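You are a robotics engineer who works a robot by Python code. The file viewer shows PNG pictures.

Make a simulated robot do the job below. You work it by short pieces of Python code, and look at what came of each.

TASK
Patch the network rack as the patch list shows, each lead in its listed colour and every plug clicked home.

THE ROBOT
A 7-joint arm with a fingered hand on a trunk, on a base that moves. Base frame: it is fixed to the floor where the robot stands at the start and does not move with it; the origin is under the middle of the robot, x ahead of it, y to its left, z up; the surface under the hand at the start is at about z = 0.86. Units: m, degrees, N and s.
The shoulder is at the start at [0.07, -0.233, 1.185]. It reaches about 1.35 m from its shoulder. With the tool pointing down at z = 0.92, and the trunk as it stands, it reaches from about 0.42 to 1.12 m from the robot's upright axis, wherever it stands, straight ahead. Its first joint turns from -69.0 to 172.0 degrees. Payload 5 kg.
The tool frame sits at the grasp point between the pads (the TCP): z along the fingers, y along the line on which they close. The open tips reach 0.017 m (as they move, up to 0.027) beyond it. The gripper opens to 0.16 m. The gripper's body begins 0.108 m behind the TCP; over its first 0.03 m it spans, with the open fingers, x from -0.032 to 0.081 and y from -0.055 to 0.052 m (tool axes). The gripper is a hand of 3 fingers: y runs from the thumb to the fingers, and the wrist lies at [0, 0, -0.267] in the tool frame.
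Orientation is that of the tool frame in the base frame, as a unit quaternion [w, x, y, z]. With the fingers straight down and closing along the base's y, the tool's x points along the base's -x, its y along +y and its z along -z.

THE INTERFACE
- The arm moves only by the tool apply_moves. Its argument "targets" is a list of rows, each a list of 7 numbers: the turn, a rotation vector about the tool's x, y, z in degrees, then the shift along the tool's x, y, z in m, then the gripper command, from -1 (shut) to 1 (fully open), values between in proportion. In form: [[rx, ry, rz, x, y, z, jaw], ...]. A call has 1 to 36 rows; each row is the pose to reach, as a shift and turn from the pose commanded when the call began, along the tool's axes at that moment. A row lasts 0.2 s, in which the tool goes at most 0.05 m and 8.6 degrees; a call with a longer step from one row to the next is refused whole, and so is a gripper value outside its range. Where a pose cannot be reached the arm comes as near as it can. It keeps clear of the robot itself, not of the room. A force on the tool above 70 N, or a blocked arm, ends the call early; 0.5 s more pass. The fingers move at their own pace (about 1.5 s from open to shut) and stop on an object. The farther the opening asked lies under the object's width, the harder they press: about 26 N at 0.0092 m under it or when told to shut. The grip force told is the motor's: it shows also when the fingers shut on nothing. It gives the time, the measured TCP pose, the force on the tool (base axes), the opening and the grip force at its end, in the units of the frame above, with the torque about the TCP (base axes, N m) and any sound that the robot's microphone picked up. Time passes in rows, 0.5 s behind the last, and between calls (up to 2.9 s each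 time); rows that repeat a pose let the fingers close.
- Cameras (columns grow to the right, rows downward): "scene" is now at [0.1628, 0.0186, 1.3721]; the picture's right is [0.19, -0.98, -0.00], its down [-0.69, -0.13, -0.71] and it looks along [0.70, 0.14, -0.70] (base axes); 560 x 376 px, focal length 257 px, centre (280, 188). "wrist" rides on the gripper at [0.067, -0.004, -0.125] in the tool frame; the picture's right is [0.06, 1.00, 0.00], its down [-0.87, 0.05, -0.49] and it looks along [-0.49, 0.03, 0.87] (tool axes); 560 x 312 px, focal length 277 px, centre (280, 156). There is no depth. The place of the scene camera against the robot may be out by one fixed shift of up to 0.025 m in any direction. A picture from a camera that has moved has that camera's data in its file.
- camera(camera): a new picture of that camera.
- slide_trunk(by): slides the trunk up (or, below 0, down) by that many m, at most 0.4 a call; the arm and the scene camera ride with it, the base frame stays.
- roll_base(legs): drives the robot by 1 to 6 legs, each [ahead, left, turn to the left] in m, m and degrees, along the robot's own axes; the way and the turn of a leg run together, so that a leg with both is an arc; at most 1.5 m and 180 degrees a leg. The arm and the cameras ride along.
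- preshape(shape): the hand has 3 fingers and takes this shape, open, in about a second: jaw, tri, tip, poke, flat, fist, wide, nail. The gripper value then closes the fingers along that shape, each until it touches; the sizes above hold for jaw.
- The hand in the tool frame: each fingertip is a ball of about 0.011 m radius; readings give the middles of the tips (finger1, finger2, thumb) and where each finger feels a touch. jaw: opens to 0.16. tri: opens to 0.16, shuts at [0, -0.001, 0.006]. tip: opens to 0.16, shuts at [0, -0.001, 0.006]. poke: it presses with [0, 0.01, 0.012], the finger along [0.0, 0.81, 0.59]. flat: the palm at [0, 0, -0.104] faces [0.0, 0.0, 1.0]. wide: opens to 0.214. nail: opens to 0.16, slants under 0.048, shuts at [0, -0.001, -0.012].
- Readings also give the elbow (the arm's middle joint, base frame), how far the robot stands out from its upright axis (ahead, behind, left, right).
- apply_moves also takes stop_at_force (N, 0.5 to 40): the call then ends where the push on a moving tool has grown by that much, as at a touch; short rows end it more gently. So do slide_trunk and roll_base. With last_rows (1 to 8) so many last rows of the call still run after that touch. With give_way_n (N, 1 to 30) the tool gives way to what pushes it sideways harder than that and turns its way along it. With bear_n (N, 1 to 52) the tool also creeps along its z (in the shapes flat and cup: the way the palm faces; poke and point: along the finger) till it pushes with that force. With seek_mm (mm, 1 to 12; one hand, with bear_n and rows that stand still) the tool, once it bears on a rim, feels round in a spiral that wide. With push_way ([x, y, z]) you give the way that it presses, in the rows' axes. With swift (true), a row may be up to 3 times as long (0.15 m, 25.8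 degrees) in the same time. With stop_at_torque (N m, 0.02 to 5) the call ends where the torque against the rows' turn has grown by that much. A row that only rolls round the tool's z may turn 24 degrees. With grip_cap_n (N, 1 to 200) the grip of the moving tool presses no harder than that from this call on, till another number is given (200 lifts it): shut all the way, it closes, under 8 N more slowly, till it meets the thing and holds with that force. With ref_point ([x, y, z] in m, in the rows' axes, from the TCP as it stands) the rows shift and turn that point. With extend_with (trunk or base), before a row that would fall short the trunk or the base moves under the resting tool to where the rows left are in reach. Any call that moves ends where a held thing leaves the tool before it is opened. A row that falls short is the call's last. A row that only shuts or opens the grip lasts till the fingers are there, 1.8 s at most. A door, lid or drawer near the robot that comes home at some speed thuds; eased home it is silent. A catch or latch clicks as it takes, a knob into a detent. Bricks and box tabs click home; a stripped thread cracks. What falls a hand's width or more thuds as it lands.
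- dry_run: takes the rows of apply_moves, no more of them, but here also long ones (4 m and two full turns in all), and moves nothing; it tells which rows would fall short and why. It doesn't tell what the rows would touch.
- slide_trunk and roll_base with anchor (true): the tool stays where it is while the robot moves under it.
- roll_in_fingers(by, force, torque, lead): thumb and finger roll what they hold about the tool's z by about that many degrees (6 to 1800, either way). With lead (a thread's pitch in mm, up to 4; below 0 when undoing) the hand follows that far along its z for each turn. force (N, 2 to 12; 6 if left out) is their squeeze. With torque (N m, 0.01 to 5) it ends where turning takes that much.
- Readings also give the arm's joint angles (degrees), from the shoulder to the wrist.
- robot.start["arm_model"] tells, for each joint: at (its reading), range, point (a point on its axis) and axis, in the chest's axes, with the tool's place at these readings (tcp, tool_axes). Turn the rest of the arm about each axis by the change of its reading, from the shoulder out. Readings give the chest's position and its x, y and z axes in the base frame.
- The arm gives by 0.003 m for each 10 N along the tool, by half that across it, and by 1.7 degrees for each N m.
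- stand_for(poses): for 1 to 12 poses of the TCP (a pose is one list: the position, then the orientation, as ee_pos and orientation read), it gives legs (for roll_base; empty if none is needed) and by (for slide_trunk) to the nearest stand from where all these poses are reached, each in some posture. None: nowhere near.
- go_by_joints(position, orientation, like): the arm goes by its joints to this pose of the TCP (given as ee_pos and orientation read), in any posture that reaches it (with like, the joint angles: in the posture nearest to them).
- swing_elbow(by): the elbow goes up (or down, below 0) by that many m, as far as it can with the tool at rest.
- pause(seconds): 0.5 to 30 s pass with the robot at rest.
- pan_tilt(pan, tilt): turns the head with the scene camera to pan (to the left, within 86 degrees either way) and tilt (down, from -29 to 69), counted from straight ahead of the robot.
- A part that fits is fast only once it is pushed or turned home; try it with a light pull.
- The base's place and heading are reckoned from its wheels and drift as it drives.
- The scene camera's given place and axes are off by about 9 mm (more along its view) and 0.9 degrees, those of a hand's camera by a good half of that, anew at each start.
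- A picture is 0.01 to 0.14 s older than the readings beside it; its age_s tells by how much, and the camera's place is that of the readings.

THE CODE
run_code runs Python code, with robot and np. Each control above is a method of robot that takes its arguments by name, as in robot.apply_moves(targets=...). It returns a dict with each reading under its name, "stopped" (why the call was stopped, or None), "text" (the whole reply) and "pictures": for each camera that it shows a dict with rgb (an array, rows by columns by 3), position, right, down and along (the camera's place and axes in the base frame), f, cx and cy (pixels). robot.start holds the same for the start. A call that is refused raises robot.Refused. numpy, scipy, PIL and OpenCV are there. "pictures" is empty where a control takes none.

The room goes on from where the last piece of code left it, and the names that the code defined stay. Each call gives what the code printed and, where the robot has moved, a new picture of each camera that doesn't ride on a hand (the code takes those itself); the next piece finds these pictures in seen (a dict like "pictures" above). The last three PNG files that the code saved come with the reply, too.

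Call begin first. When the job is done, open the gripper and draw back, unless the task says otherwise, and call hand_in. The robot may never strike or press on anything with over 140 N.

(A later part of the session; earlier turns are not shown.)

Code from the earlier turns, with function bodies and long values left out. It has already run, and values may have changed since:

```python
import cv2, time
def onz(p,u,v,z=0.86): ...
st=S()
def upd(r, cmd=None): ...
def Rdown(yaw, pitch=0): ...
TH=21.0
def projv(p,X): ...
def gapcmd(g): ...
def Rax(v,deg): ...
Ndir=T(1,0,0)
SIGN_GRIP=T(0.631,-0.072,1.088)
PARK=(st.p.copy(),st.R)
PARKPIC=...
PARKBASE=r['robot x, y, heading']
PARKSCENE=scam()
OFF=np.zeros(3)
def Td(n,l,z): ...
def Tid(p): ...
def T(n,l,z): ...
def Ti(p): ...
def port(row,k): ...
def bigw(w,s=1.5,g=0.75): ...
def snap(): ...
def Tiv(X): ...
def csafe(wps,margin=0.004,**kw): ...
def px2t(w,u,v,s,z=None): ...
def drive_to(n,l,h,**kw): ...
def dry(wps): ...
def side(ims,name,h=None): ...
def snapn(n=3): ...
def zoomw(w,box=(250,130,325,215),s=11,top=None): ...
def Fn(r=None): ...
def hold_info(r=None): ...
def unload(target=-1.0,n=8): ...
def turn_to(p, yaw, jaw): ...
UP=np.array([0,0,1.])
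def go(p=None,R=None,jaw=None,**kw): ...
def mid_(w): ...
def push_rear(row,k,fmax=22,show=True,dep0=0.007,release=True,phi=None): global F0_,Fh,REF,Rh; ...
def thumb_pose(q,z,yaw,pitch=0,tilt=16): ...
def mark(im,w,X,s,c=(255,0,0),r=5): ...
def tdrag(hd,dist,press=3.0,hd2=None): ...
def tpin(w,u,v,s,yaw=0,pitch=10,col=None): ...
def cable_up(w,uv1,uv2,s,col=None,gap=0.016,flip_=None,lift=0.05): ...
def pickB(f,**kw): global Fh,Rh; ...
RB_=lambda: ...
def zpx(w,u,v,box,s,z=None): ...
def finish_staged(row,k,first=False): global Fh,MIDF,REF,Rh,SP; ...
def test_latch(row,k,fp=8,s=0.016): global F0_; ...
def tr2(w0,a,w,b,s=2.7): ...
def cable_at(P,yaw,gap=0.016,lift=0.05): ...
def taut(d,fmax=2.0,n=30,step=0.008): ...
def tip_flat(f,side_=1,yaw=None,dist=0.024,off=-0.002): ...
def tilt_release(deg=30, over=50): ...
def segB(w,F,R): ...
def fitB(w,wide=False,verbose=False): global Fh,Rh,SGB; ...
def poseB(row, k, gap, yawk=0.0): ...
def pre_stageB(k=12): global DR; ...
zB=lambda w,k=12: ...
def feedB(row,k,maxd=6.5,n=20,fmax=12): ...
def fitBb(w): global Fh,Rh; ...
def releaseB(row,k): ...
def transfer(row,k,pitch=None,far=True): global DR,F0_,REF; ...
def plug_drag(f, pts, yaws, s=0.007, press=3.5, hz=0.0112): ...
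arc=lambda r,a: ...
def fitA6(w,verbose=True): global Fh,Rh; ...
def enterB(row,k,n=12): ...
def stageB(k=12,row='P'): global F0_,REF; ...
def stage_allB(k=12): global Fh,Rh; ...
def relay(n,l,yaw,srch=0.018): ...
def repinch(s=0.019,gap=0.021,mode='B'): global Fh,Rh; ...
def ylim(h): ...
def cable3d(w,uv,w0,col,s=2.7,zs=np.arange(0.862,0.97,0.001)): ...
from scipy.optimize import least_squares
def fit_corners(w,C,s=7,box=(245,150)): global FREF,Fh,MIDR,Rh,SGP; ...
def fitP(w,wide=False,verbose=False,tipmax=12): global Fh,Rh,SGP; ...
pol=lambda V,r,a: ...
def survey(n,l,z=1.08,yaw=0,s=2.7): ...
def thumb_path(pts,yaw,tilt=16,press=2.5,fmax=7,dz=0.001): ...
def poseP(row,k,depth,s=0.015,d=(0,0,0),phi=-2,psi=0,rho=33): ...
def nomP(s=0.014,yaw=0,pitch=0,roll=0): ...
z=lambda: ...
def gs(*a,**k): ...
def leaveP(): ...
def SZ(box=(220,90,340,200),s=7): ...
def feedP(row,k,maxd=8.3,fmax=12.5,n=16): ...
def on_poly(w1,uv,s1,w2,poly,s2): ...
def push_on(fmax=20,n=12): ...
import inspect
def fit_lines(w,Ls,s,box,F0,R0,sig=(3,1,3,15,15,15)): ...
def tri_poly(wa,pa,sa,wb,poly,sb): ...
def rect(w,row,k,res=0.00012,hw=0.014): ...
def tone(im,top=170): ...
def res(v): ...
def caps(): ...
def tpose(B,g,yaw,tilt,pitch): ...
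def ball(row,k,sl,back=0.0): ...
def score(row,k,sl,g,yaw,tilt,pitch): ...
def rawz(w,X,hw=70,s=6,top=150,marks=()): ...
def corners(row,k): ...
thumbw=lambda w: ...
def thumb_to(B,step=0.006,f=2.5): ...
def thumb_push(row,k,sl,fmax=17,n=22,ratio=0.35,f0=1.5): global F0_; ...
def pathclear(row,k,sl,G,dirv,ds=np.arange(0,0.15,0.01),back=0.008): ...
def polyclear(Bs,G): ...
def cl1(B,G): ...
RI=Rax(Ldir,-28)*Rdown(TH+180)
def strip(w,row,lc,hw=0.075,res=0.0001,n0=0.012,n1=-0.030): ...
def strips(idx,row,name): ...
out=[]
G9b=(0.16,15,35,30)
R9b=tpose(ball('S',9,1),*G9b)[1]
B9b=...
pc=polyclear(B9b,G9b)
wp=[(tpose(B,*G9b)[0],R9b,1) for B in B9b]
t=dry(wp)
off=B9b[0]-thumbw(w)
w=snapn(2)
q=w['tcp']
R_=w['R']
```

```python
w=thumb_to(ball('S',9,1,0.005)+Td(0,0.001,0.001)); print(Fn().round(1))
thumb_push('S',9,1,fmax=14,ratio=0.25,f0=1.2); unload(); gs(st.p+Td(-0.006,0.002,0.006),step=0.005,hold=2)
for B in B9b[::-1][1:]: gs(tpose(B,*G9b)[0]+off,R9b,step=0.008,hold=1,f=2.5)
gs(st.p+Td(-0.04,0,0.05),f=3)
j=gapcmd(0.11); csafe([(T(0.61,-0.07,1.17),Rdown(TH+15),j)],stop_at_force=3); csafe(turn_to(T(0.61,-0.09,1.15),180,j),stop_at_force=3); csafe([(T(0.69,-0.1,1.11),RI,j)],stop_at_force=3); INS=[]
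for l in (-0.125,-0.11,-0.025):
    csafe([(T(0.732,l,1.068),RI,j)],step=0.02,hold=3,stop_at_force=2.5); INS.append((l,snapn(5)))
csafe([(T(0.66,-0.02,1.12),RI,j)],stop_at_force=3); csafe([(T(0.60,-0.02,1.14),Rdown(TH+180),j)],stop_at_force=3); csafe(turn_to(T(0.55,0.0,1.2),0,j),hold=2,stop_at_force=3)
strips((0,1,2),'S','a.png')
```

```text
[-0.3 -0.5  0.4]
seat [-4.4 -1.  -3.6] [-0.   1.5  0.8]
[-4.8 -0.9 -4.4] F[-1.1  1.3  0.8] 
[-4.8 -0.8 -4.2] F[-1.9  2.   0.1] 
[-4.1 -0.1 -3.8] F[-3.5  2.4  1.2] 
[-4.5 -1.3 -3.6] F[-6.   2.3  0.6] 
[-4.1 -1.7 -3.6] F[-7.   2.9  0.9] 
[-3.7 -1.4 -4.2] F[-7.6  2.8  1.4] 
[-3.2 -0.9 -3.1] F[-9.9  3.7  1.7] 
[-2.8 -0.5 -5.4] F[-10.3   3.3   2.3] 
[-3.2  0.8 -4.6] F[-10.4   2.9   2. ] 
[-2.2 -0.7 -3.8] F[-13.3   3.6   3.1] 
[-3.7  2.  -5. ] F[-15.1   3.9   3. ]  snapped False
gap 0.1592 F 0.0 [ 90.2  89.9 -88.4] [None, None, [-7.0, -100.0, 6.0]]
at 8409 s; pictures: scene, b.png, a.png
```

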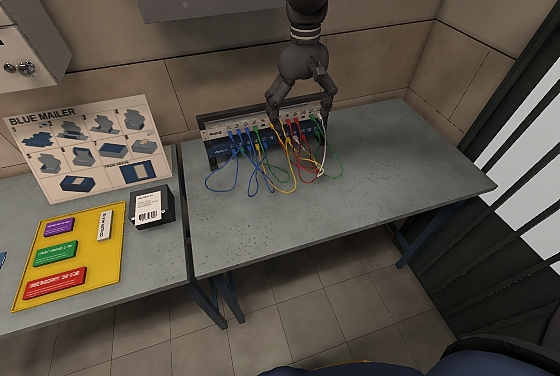

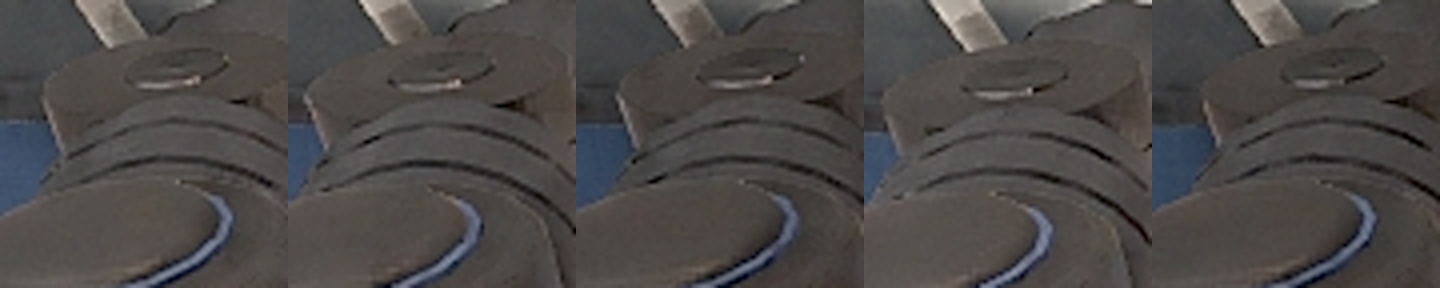

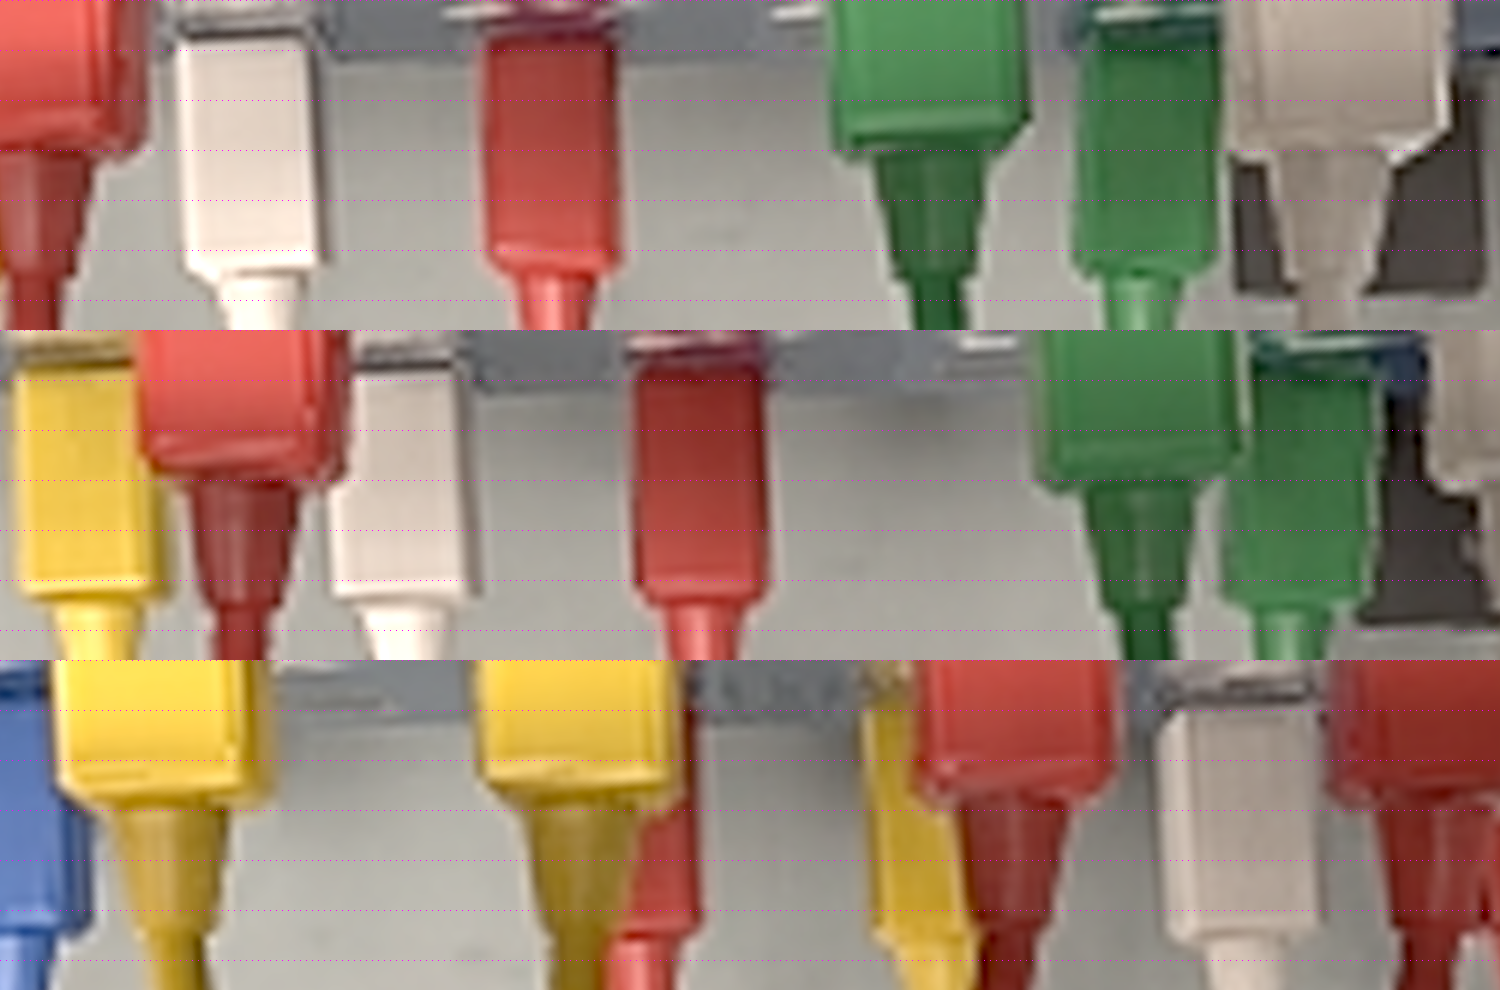

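```python
print(PARK,PARKBASE,SIGN_GRIP,sep='\n'); print(type(PARKPIC),type(PARKSCENE)); print(st.r['robot x, y, heading'],TH,OFF)
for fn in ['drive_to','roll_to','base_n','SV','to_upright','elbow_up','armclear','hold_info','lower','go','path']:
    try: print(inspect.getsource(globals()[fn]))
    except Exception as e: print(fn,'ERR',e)
g_=lambda x:(x['rgb'] if isinstance(x,dict) else x).astype('u1')
big=lambda im,s:cv2.resize(im,None,fx=s,fy=s,interpolation=cv2.INTER_CUBIC)
side([big(robot.start['pictures']['scene']['rgb'],2.5)],'a.png'); side([big(g_(PARKSCENE),1.4),big(g_(PARKPIC),1.4)],'b.png')
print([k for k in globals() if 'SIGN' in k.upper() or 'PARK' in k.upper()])
```

```text
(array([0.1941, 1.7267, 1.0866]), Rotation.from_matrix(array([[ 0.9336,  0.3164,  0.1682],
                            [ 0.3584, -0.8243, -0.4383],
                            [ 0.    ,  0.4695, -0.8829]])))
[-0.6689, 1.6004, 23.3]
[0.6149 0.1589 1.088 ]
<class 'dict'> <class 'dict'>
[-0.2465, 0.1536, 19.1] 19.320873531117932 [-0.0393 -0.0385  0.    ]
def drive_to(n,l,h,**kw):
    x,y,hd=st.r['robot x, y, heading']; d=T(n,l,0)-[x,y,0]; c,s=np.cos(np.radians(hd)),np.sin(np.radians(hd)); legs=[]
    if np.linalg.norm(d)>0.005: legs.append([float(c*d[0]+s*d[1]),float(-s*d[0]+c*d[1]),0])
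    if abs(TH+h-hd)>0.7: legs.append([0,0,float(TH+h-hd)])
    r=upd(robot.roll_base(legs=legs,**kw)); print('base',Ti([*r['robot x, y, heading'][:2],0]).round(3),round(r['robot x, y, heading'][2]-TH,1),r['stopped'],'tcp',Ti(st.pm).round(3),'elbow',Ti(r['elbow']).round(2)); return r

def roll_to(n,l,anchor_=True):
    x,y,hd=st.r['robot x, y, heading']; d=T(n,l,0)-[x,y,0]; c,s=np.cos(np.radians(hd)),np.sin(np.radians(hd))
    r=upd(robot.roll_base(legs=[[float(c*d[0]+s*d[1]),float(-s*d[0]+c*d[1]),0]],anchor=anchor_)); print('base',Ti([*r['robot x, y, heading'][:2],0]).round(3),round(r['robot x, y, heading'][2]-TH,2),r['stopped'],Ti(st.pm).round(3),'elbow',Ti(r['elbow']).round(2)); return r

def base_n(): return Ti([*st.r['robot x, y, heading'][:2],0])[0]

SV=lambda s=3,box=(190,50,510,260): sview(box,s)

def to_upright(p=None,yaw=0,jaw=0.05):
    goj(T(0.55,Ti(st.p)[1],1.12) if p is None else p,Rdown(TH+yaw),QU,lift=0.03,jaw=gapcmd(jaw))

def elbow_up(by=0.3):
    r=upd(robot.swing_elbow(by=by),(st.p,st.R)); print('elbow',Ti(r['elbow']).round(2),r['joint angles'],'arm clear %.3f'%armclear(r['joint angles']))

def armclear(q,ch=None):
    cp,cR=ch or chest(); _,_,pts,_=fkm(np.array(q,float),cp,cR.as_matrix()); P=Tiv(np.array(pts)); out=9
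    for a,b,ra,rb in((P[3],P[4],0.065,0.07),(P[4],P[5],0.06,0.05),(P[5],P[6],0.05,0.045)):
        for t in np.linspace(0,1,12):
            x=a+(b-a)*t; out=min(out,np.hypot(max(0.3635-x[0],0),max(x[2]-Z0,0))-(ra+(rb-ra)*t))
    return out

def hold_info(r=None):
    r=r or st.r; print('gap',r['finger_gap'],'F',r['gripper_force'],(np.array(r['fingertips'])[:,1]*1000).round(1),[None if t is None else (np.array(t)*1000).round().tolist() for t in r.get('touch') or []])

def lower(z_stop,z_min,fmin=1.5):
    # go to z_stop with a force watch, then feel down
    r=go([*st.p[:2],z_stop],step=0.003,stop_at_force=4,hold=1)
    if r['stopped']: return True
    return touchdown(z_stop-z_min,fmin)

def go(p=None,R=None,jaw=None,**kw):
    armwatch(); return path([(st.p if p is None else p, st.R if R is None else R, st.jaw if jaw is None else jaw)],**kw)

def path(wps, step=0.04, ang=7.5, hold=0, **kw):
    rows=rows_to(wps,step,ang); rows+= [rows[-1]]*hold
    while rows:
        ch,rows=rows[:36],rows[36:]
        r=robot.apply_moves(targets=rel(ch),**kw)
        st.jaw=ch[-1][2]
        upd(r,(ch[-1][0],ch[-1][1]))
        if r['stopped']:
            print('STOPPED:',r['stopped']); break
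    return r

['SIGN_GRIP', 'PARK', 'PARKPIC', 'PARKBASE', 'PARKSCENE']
at 8409 s; pictures: a.png, b.png
```

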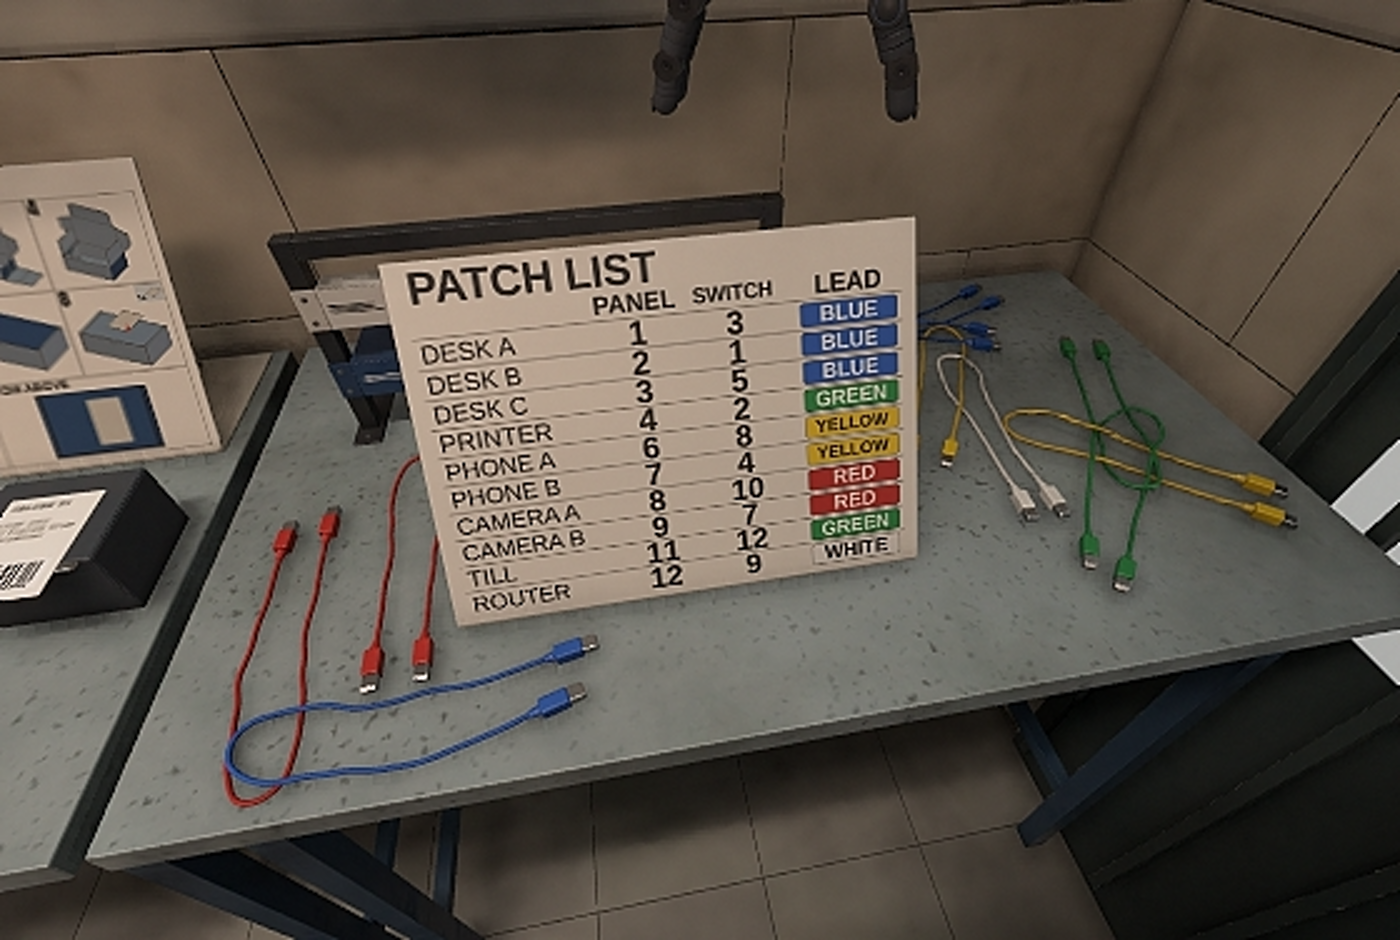

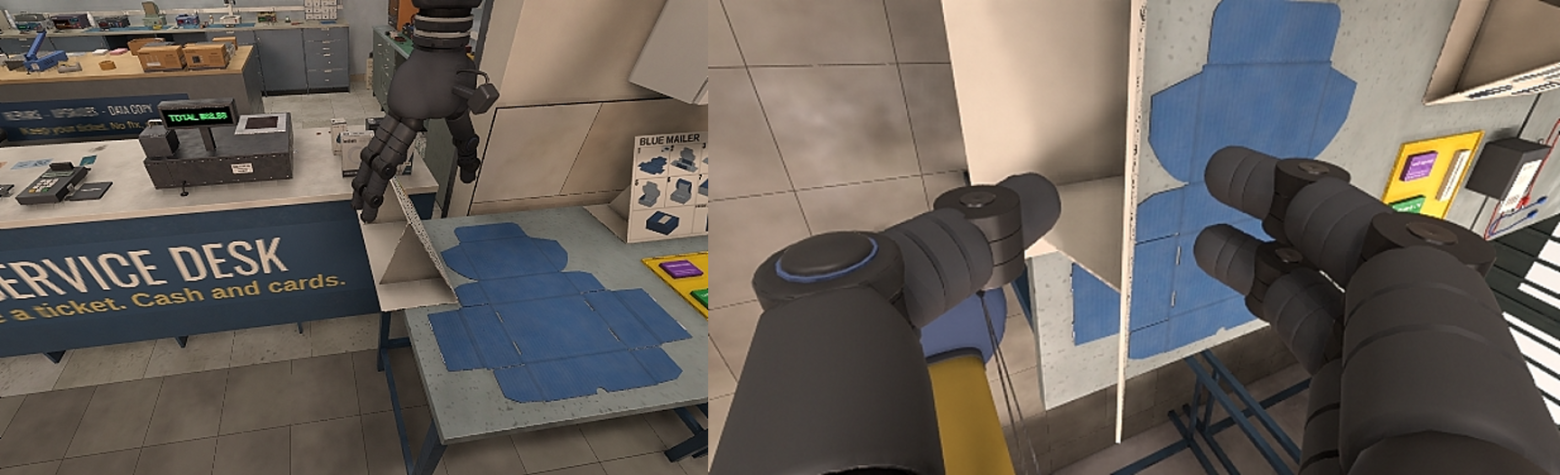

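```python
wR=survey(0.50,-0.02,1.22,0); SCN0=robot.camera(camera='scene')['pictures']['scene']; BASE0=list(st.r['robot x, y, heading']); print(st.r['head pan, tilt'],st.r['stands out'],st.r['trunk travel left (down, up)']); HEAD0=st.r['head pan, tilt']
csafe([(T(0.45,0.05,1.32),Rdown(TH),gapcmd(0.07))],stop_at_force=4); print(Ti(st.r['elbow']).round(2))
r=upd(robot.pan_tilt(pan=70,tilt=35),(st.p,st.R))
```

```text
elbow [ 0.27 -0.37  1.67]
[-18.1, 50.1] [0.689, 0.28, 0.28, 0.722] [-0.827, 0.113]
[ 0.24 -0.32  1.77]
at 8420 s; pictures: scene, a.png
```

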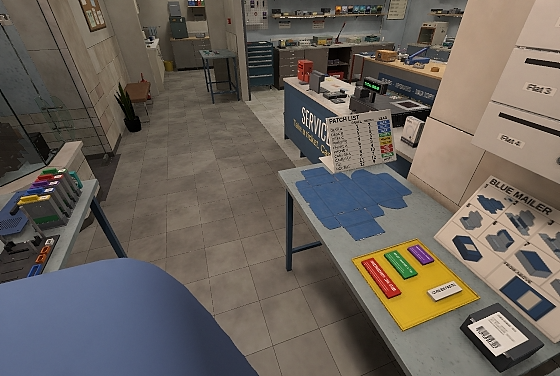

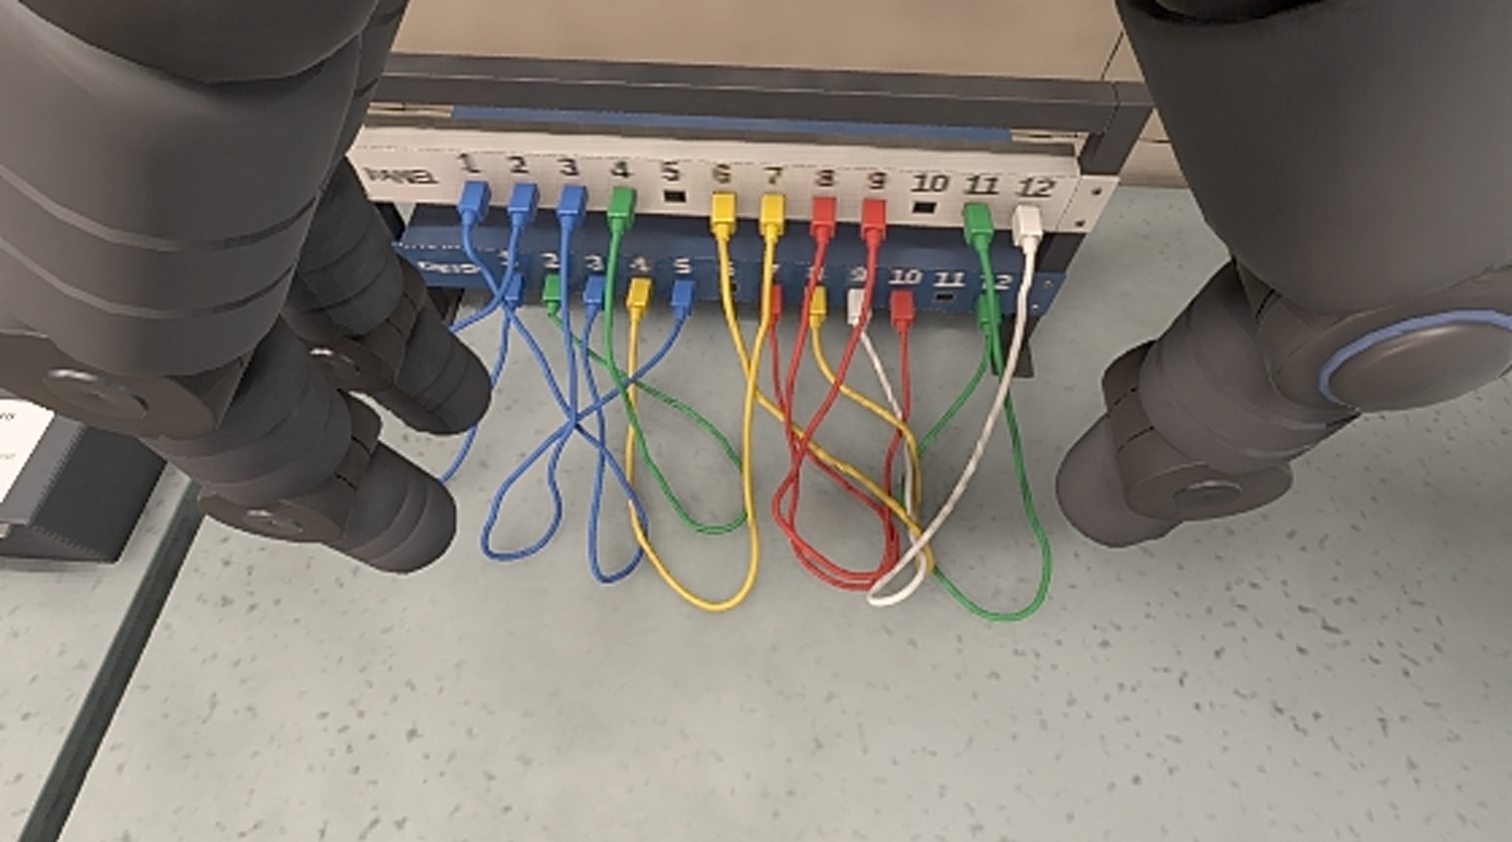

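```python
print([px2t(wR,u,v,2.7).round(3) for u,v in ((1000,617),(715,607),(880,602),(610,580),(510,556))])
r=drive_to(-0.09,0.95,0); print(r['stands out'])
r=upd(robot.pan_tilt(pan=45,tilt=35),(st.p,st.R))
```

```text
[array([ 0.573, -0.173,  0.866]), array([0.569, 0.012, 0.866]), array([ 0.578, -0.095,  0.866]), array([0.583, 0.083, 0.866]), array([0.595, 0.153, 0.866])]
base [-0.094  0.957  0.   ] 0.2 None tcp [0.49  0.761 1.32 ] elbow [0.29 0.39 1.77]
[0.636, 0.28, 0.28, 0.673]
at 8425 s; pictures: scene
```

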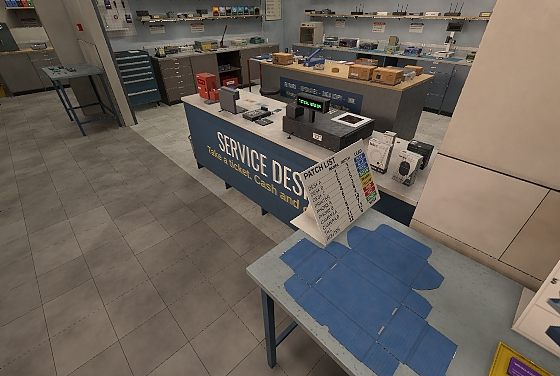

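```python
r=drive_to(-0.06,1.72,0)
r=upd(robot.pan_tilt(pan=-12,tilt=35),(st.p,st.R))
sc=robot.camera(camera='scene')['pictures']['scene']; side([big(sc['rgb'],2.5)],'a.png'); print(Ti(sc['position']),Ti(st.p))
print({k:np.round(PARKSCENE[k],3) for k in('position','along')})
```

```text
base [-0.067  1.73   0.   ] 0.3 None tcp [0.518 1.529 1.32 ] elbow [0.31 1.15 1.77]
[0.1088 1.6966 1.643 ] [0.5181 1.5285 1.3196]
{'position': array([-0.504,  1.643,  1.523]), 'along': array([ 0.743,  0.178, -0.645])}
at 8431 s; pictures: scene, a.png
```

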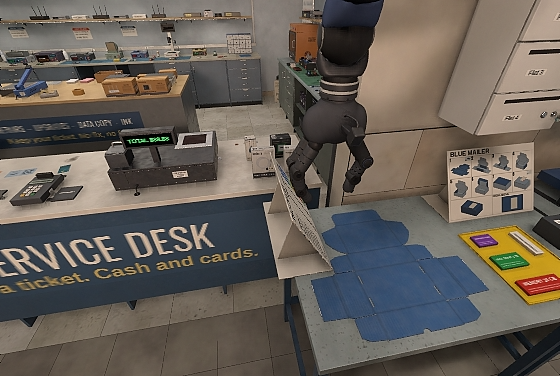

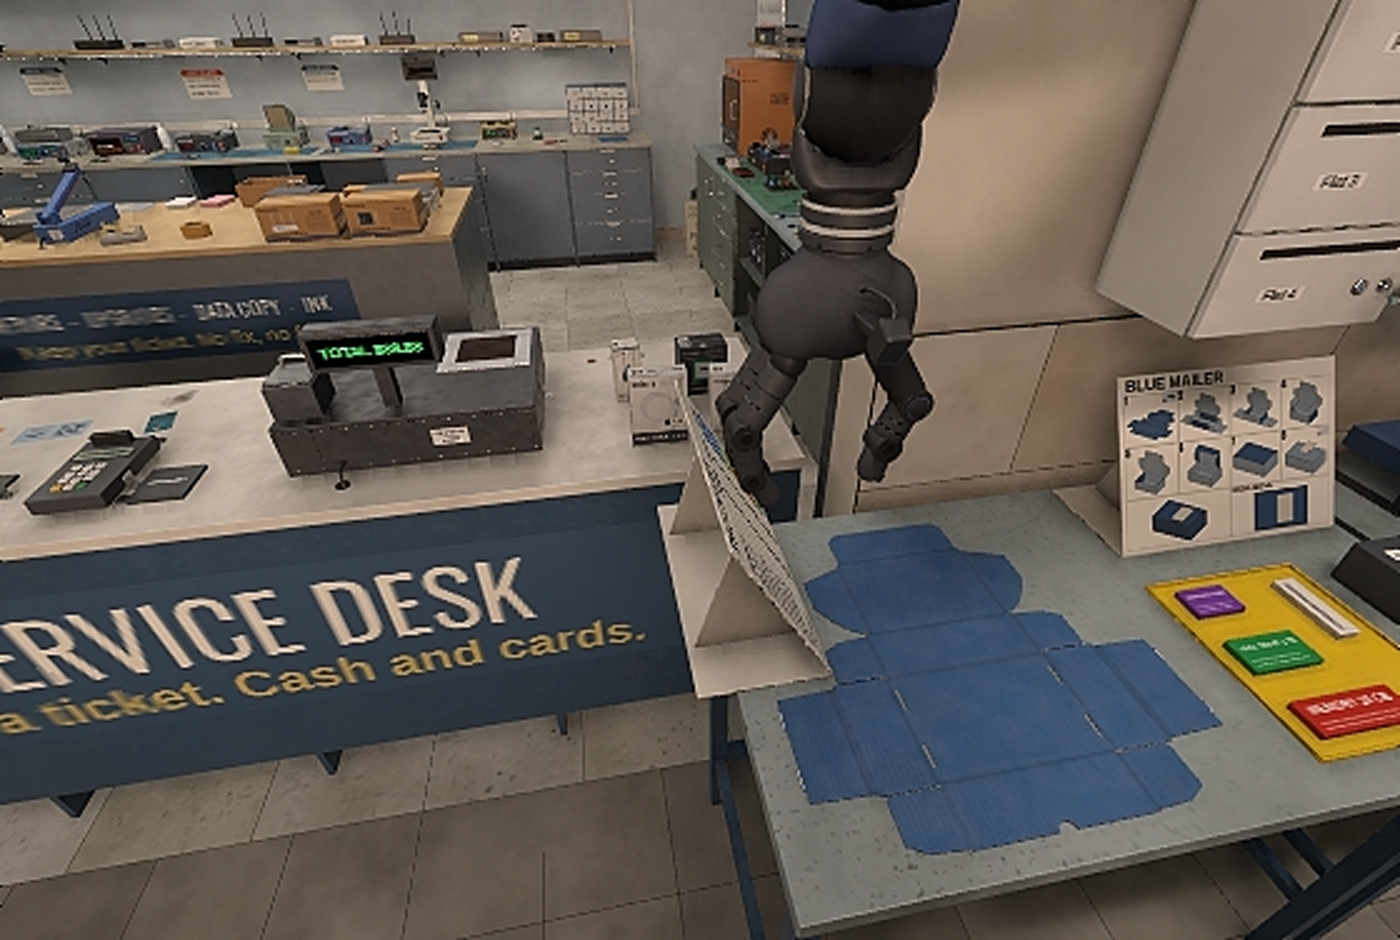

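```python
S_=lambda u,v,z_,s=2.5,p_=sc:Ti(onz(p_,u/s,v/s,z_)).round(3)
print('base',S_(697,697,0.863),S_(833,678,0.863),S_(659,507,0.863),'top',S_(728,548,1.119),S_(678,388,1.119),'table corner',S_(800,932,0.86))
RK=Rax(Ndir,-28)*Rdown(TH+180); zk=RK.apply([0,0,1]); print(Tid(zk).round(2))
```

```text
base [0.652 1.593 0.863] [0.644 1.395 0.863] [1.087 1.582 0.863] top [0.67  1.55  1.119] [1.086 1.539 1.119] table corner [0.354 1.543 0.86 ]
[-0.   -0.47 -0.88]
at 8431 s; pictures: none, as the robot has not moved
```

```python
j=gapcmd(0.07)
csafe(turn_to(T(0.62,1.58,1.31),180,j),stop_at_force=4)
pH=T(0.87,1.545,1.117)-zk*0.11; wp=[(pH+UP*0.04,RK,j),(pH,RK,j)]; t=dry(wp); print(t[:200]); assert t.startswith('every')
csafe(wp,step=0.03,hold=3,stop_at_force=4); wS=snapn(3); sc2=robot.camera(camera='scene')['pictures']['scene']; side([big(wS['rgb'].astype('u1'),2.7)],'a.png'); print(Ti(st.r['elbow']).round(2),st.r['joint angles'])
```

```text
every row is in reach
fingertips at the last pose, as now bent (base frame): [[0.281, 1.722, 1.23], [0.253, 1.712, 1.23], [0.24, 1.794, 1.188]]
[0.51 1.56 1.68] [119.7, -3.8, -144.9, 67.9, -77.8, 35.1, -125.5]
at 8453 s; pictures: scene, a.png
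```

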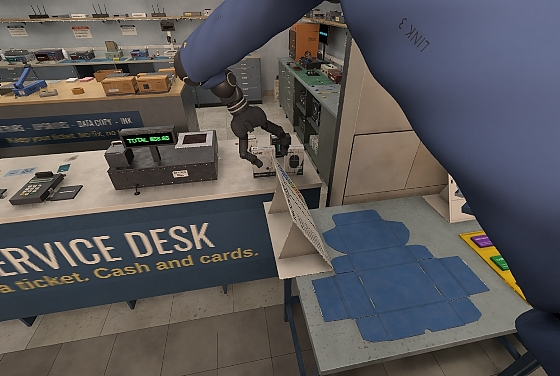

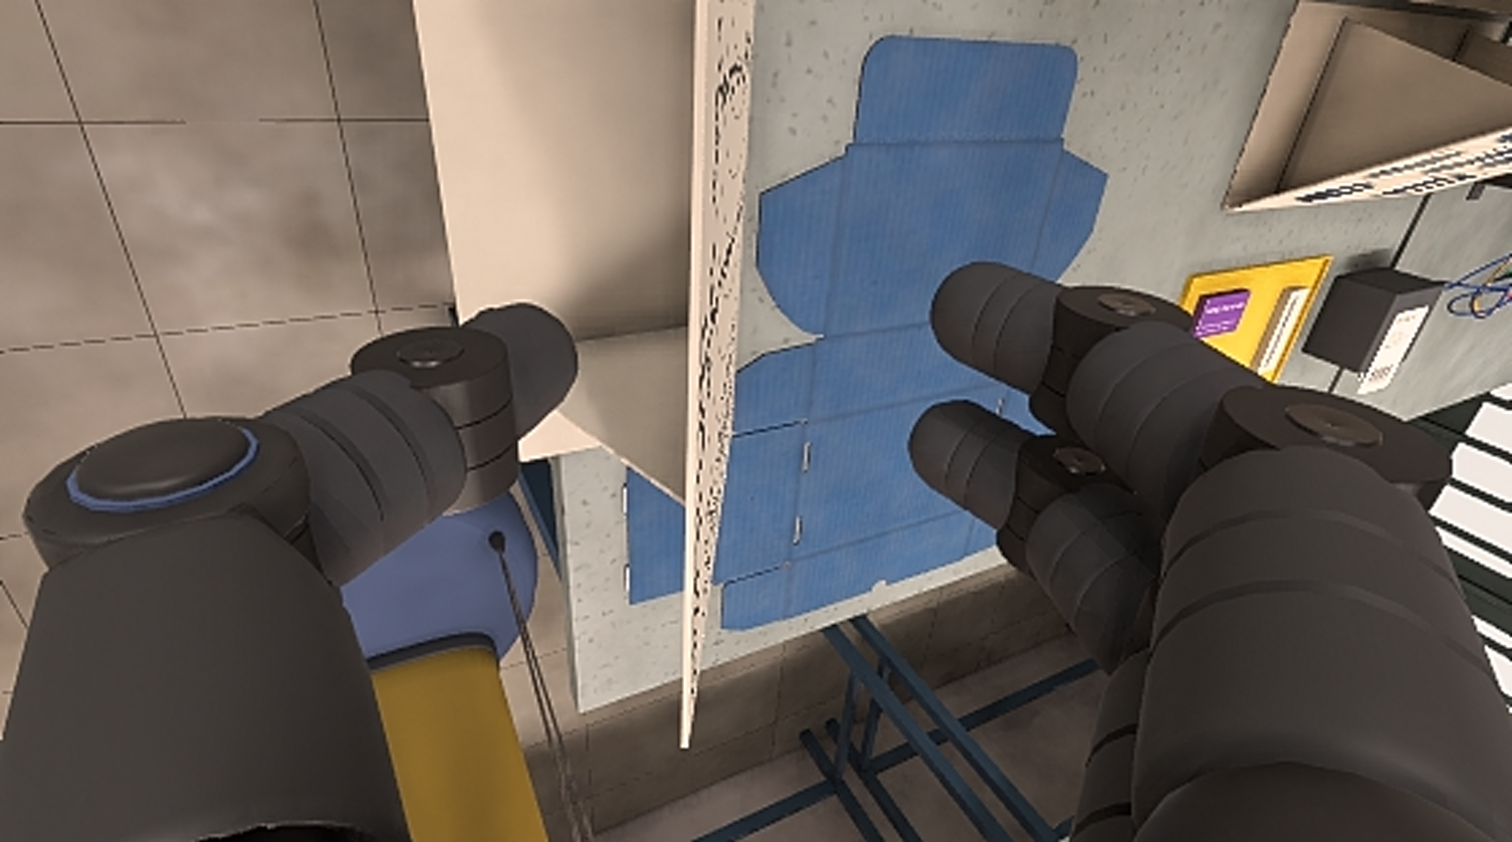

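```python
a=onz(wS,685/2.7,748/2.7,1.119); b=onz(wS,702/2.7,0,1.119); print(Ti(a),Ti(b)); u_=(b-a)/np.linalg.norm(b-a); mid=a+u_*0.2115; print('mid',Ti(mid),'dir',np.degrees(np.arctan2(*Tid(u_)[[1,0]])))
print('rear near corner',Ti(onz(wS,521/2.7,459/2.7,0.864)),Ti(onz(wS,412/2.7,0,0.864)),'table corner',Ti(onz(wS,580/2.7,712/2.7,0.86)))
a0=onz(PARKPIC,412/1.4,443/1.4,1.119); b0=onz(PARKPIC,(1139-708)/1.4,0,1.119); u0=(b0-a0)/np.linalg.norm(b0-a0); m0=a0+u0*0.2115
print('old mid in old grip frame',PARK[1].inv().apply(m0-PARK[0]).round(4),PARK[1].inv().apply(u0).round(3),'pic from',PARK[1].inv().apply(PARKPIC['tcp']-PARK[0]).round(3))
print(Ti(a),Ti(onz(sc2,277/1,154,1.119)))
```

```text
[0.6341 1.5695 1.119 ] [0.9343 1.5686 1.119 ]
mid [0.8456 1.5688 1.119 ] dir -0.16927231314991947
rear near corner [0.6444 1.5856 0.864 ] [0.924  1.6128 0.864 ] table corner [0.3632 1.5588 0.86  ]
old mid in old grip frame [-0.0717  0.0228 -0.0245] [ 0.998 -0.054 -0.029] pic from [ 0.001  0.    -0.099]
[0.6341 1.5695 1.119 ] [1.0902 1.5154 1.119 ]
at 8453 s; pictures: none, as the robot has not moved
```

```python
s_=852/560; a0=onz(PARKPIC,412/s_,443/s_,1.119); b0=onz(PARKPIC,(1139-708)/s_,0,1.119); u0=(b0-a0)/np.linalg.norm(b0-a0); m0=a0+u0*0.2115
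print('old mid in old grip frame',PARK[1].inv().apply(m0-PARK[0]).round(4),PARK[1].inv().apply(u0).round(3))
print('rear edge',Ti(onz(wS,457/2.7,320/2.7,0.864)),Ti(onz(wS,412/2.7,0,0.864)),'front edge',Ti(onz(wS,733/2.7,436/2.7,0.864)),Ti(onz(wS,755/2.7,0,0.864)))
gs(st.p+Td(-0.06,0,0),hold=3); wS2=snapn(3); gs(st.p+Td(0.0,-0.04,0.02),hold=3); wS3=snapn(3)
side([np.vstack([big(w['rgb'].astype('u1'),2) for w in (wS2,wS3)])],'a.png')
```

```text
old mid in old grip frame [ 0.003   0.0005 -0.0364] [ 1.    -0.008 -0.004]
rear edge [0.7526 1.6139 0.864 ] [0.924  1.6128 0.864 ] front edge [0.6256 1.4189 0.864 ] [0.9337 1.4191 0.864 ]
at 8458 s; pictures: scene, a.png
```

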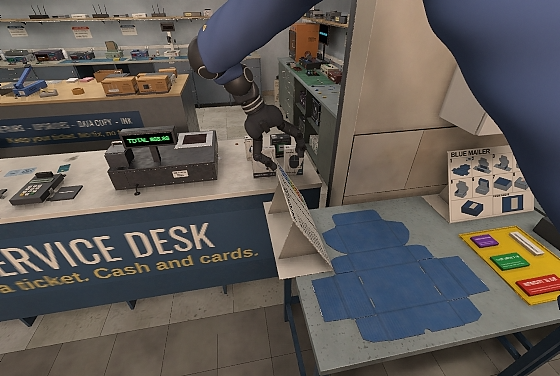

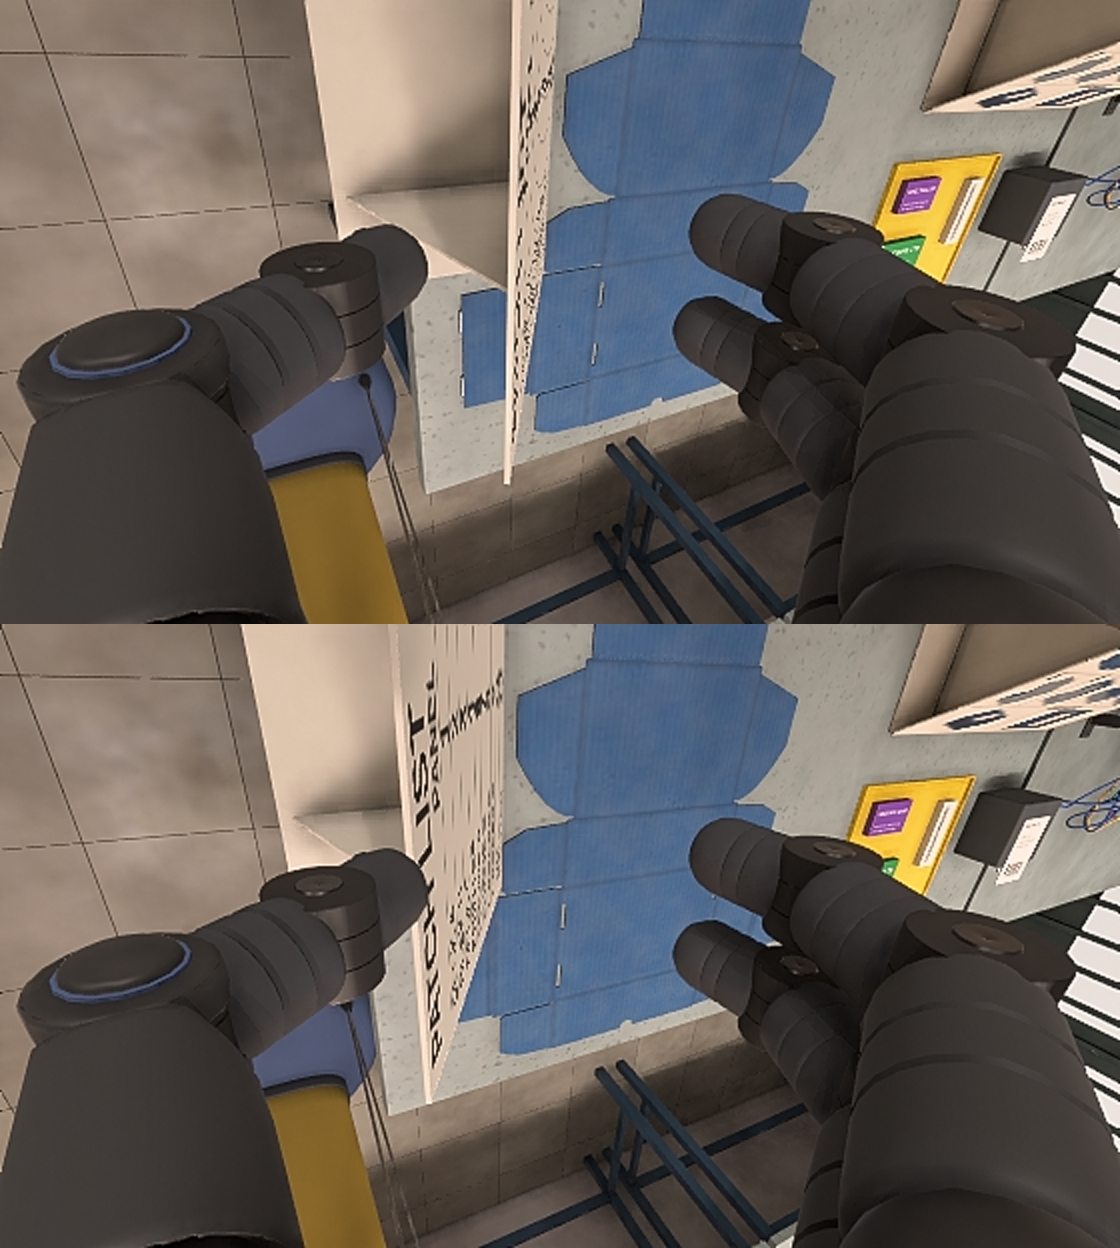

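```python
obs=[(wS,(685/2.7,748/2.7)),(wS2,(507/2,484/2)),(wS3,(429/2,479/2))]
s=least_squares(lambda X:np.concatenate([projv(w,X[None])[0]-np.array(u)+0.3 for w,u in obs]),a); print(Ti(s.x),s.fun.round(1))
cor=s.x; b=onz(wS,702/2.7,0,cor[2]); u_=(b-cor)/np.linalg.norm(b-cor); mid=cor+u_*0.2115; print(Ti(mid),np.degrees(np.arctan2(*Tid(u_)[[1,0]])))
RK=Rax(Ndir,-28)*Rdown(TH+180); zb=Td(0,-np.sin(np.radians(31)),-np.cos(np.radians(31))); pG=mid+zb*0.036; print('grip',Ti(pG))
gs(pG-zk*0.11,RK,step=0.02,hold=1); gs(pG-zk*0.06,RK,step=0.015,hold=3); w=snapn(2); off=st.p-w['tcp']; print(Tid(off)); side([big(w['rgb'].astype('u1'),2)],'a.png')
```

```text
[0.6429 1.5717 1.1245] [ 0.5 -0.2 -0.3 -0.3 -0.1  0.5]
[0.8544 1.5712 1.1245] -0.12274167469865582
grip [0.8544 1.5527 1.0937]
[ 0.0004 -0.0003  0.0018]
at 8465 s; pictures: scene, a.png
```

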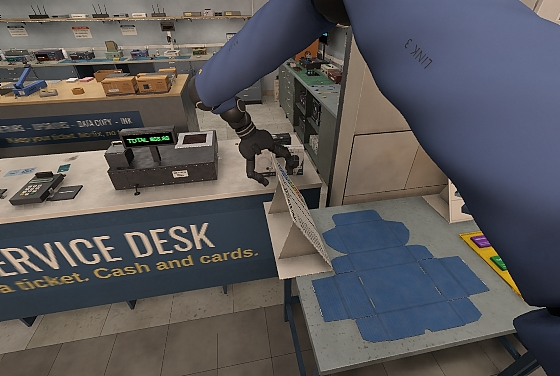

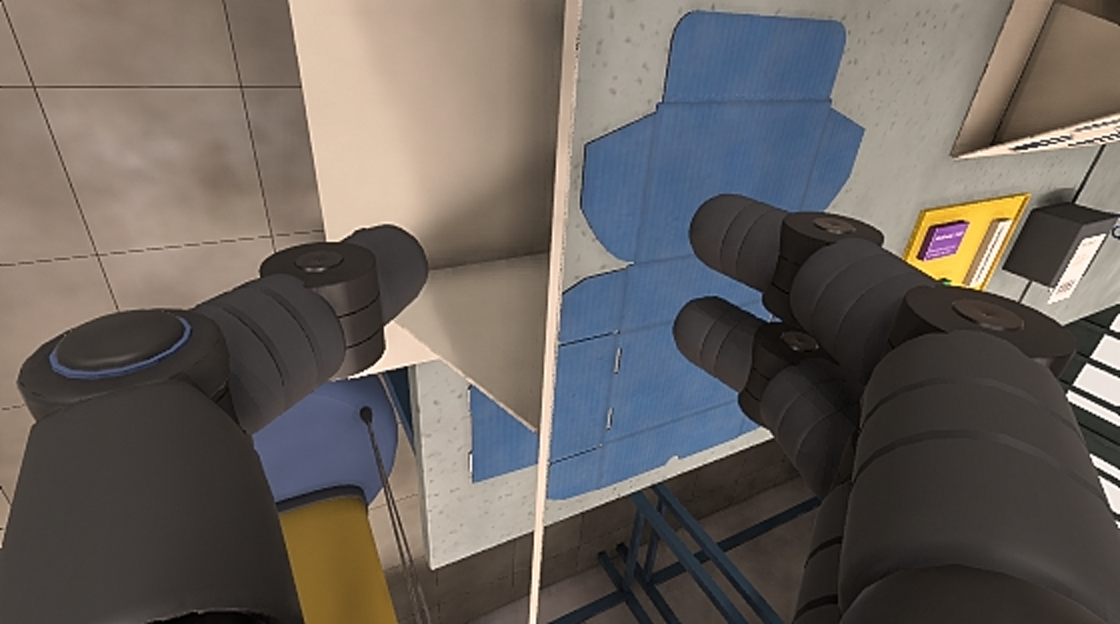

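```python
pG=pG+Td(-0.004,-0.002,-0.003)
gs(pG+off,RK,step=0.01,hold=2,f=2); F0_=Fn(); print(F0_.round(1))
go(jaw=gapcmd(0.02),hold=5); w=snap(); a_=big(w['rgb'].astype('u1'),1.4); print((Fn()-F0_).round(1))
go(jaw=-1,hold=6,grip_cap_n=6); hold_info(); print((Fn()-F0_).round(1)); go(jaw=-1,hold=4,grip_cap_n=26); hold_info(); print((Fn()-F0_).round(1),st.r['moment']); w=snap(); side([a_,big(w['rgb'].astype('u1'),1.4)],'a.png')
```

```text
[ 0.  -0.3 -0.3]
[0.1 0.5 0.4]
gap 0.0003 F 6.2 [  9.5   8.6 -12.5] [[15.0, -0.0, 7.0], [-14.0, -0.0, 6.0], [0.0, -3.0, 4.0]]
[0.1 0.4 0.4]
gap 0.0 F 26.0 [  8.1   8.6 -11.1] [[16.0, 1.0, 6.0], [-15.0, 1.0, 5.0], [0.0, -2.0, 4.0]]
[ 0.2 -0.1 -0.1] [-0.04, 0.0, -0.01]
at 8474 s; pictures: scene, a.png
```

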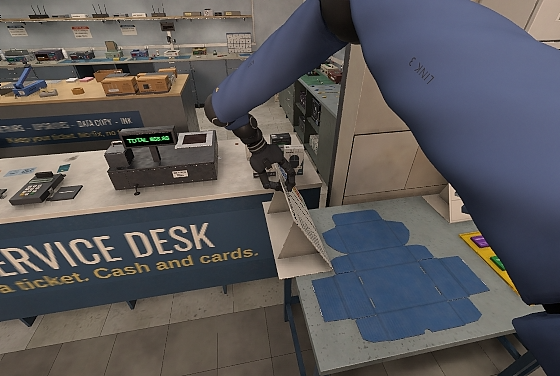

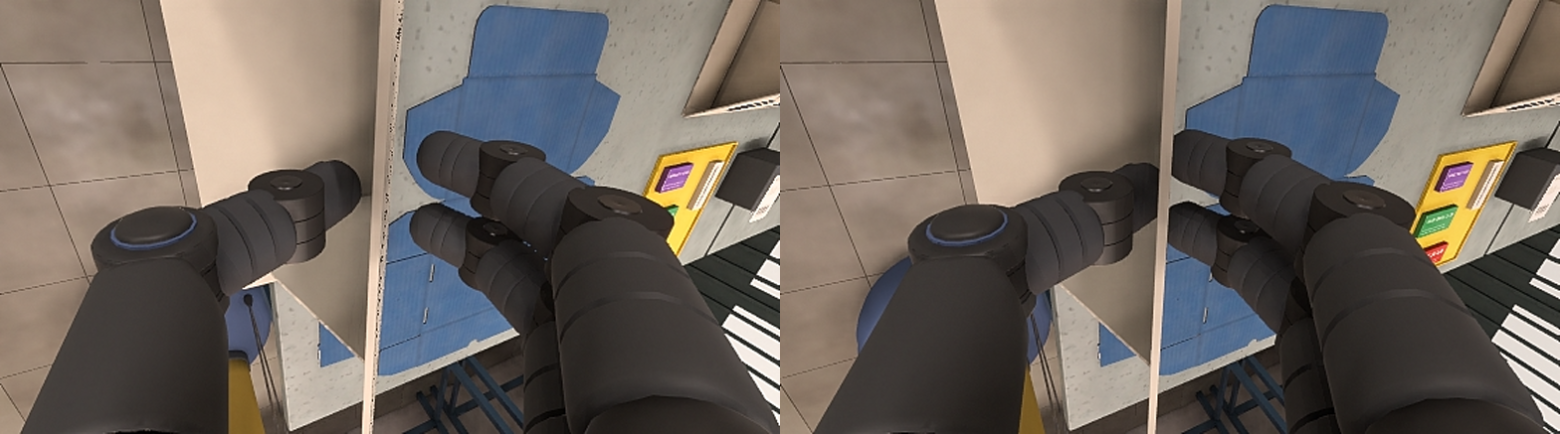

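```python
E=T(0.85,1.419,0.862); p0=st.p.copy(); R0=st.R
for a_ in (3,6,9,12,15,17.5):
    Q=Rax(Ndir,a_); r=go(E+Q.apply(p0-E)+UP*0.0001*a_,Q*R0,step=0.008,hold=2,stop_at_force=5); print(a_,(Fn()-F0_).round(1),st.r['moment'],r['stopped'])
    if r['stopped']: break
if not r['stopped']:
    r=go(st.p+UP*0.02,step=0.005,hold=2); print((Fn()-F0_).round(1)); r=go(st.p+UP*0.07,step=0.012,hold=4); print((Fn()-F0_).round(1),st.r['moment']); hold_info()
w=snap(); side([big(w['rgb'].astype('u1'),1.4),big(robot.camera(camera='scene')['pictures']['scene']['rgb'][100:376,180:500],2.2)],'a.png'); print(Ti(st.p))
```

```text
3 [-0.4 -0.  -0.7] [-0.04, -0.02, -0.01] None
6 [-0.1  0.4 -1.3] [-0.02, 0.05, 0.02] None
9 [-0.   0.7 -0.5] [-0.01, 0.02, 0.01] None
12 [-0.1 -0.2 -1.5] [-0.05, 0.01, 0.01] None
15 [ 0.1  0.2 -2.6] [-0.04, -0.01, 0.02] None
17.5 [-0.   0.3 -2.4] [-0.05, 0.0, 0.0] None
[-0.2  0.1 -2.4]
[-0.2  0.1 -2.3] [-0.01, 0.03, 0.03]
gap 0.0 F 25.9 [  8.1   8.6 -11.1] [[15.0, 1.0, 6.0], [-15.0, 1.0, 6.0], [0.0, -2.0, 4.0]]
[0.8508 1.4751 1.213 ]
at 8484 s; pictures: scene, a.png
```

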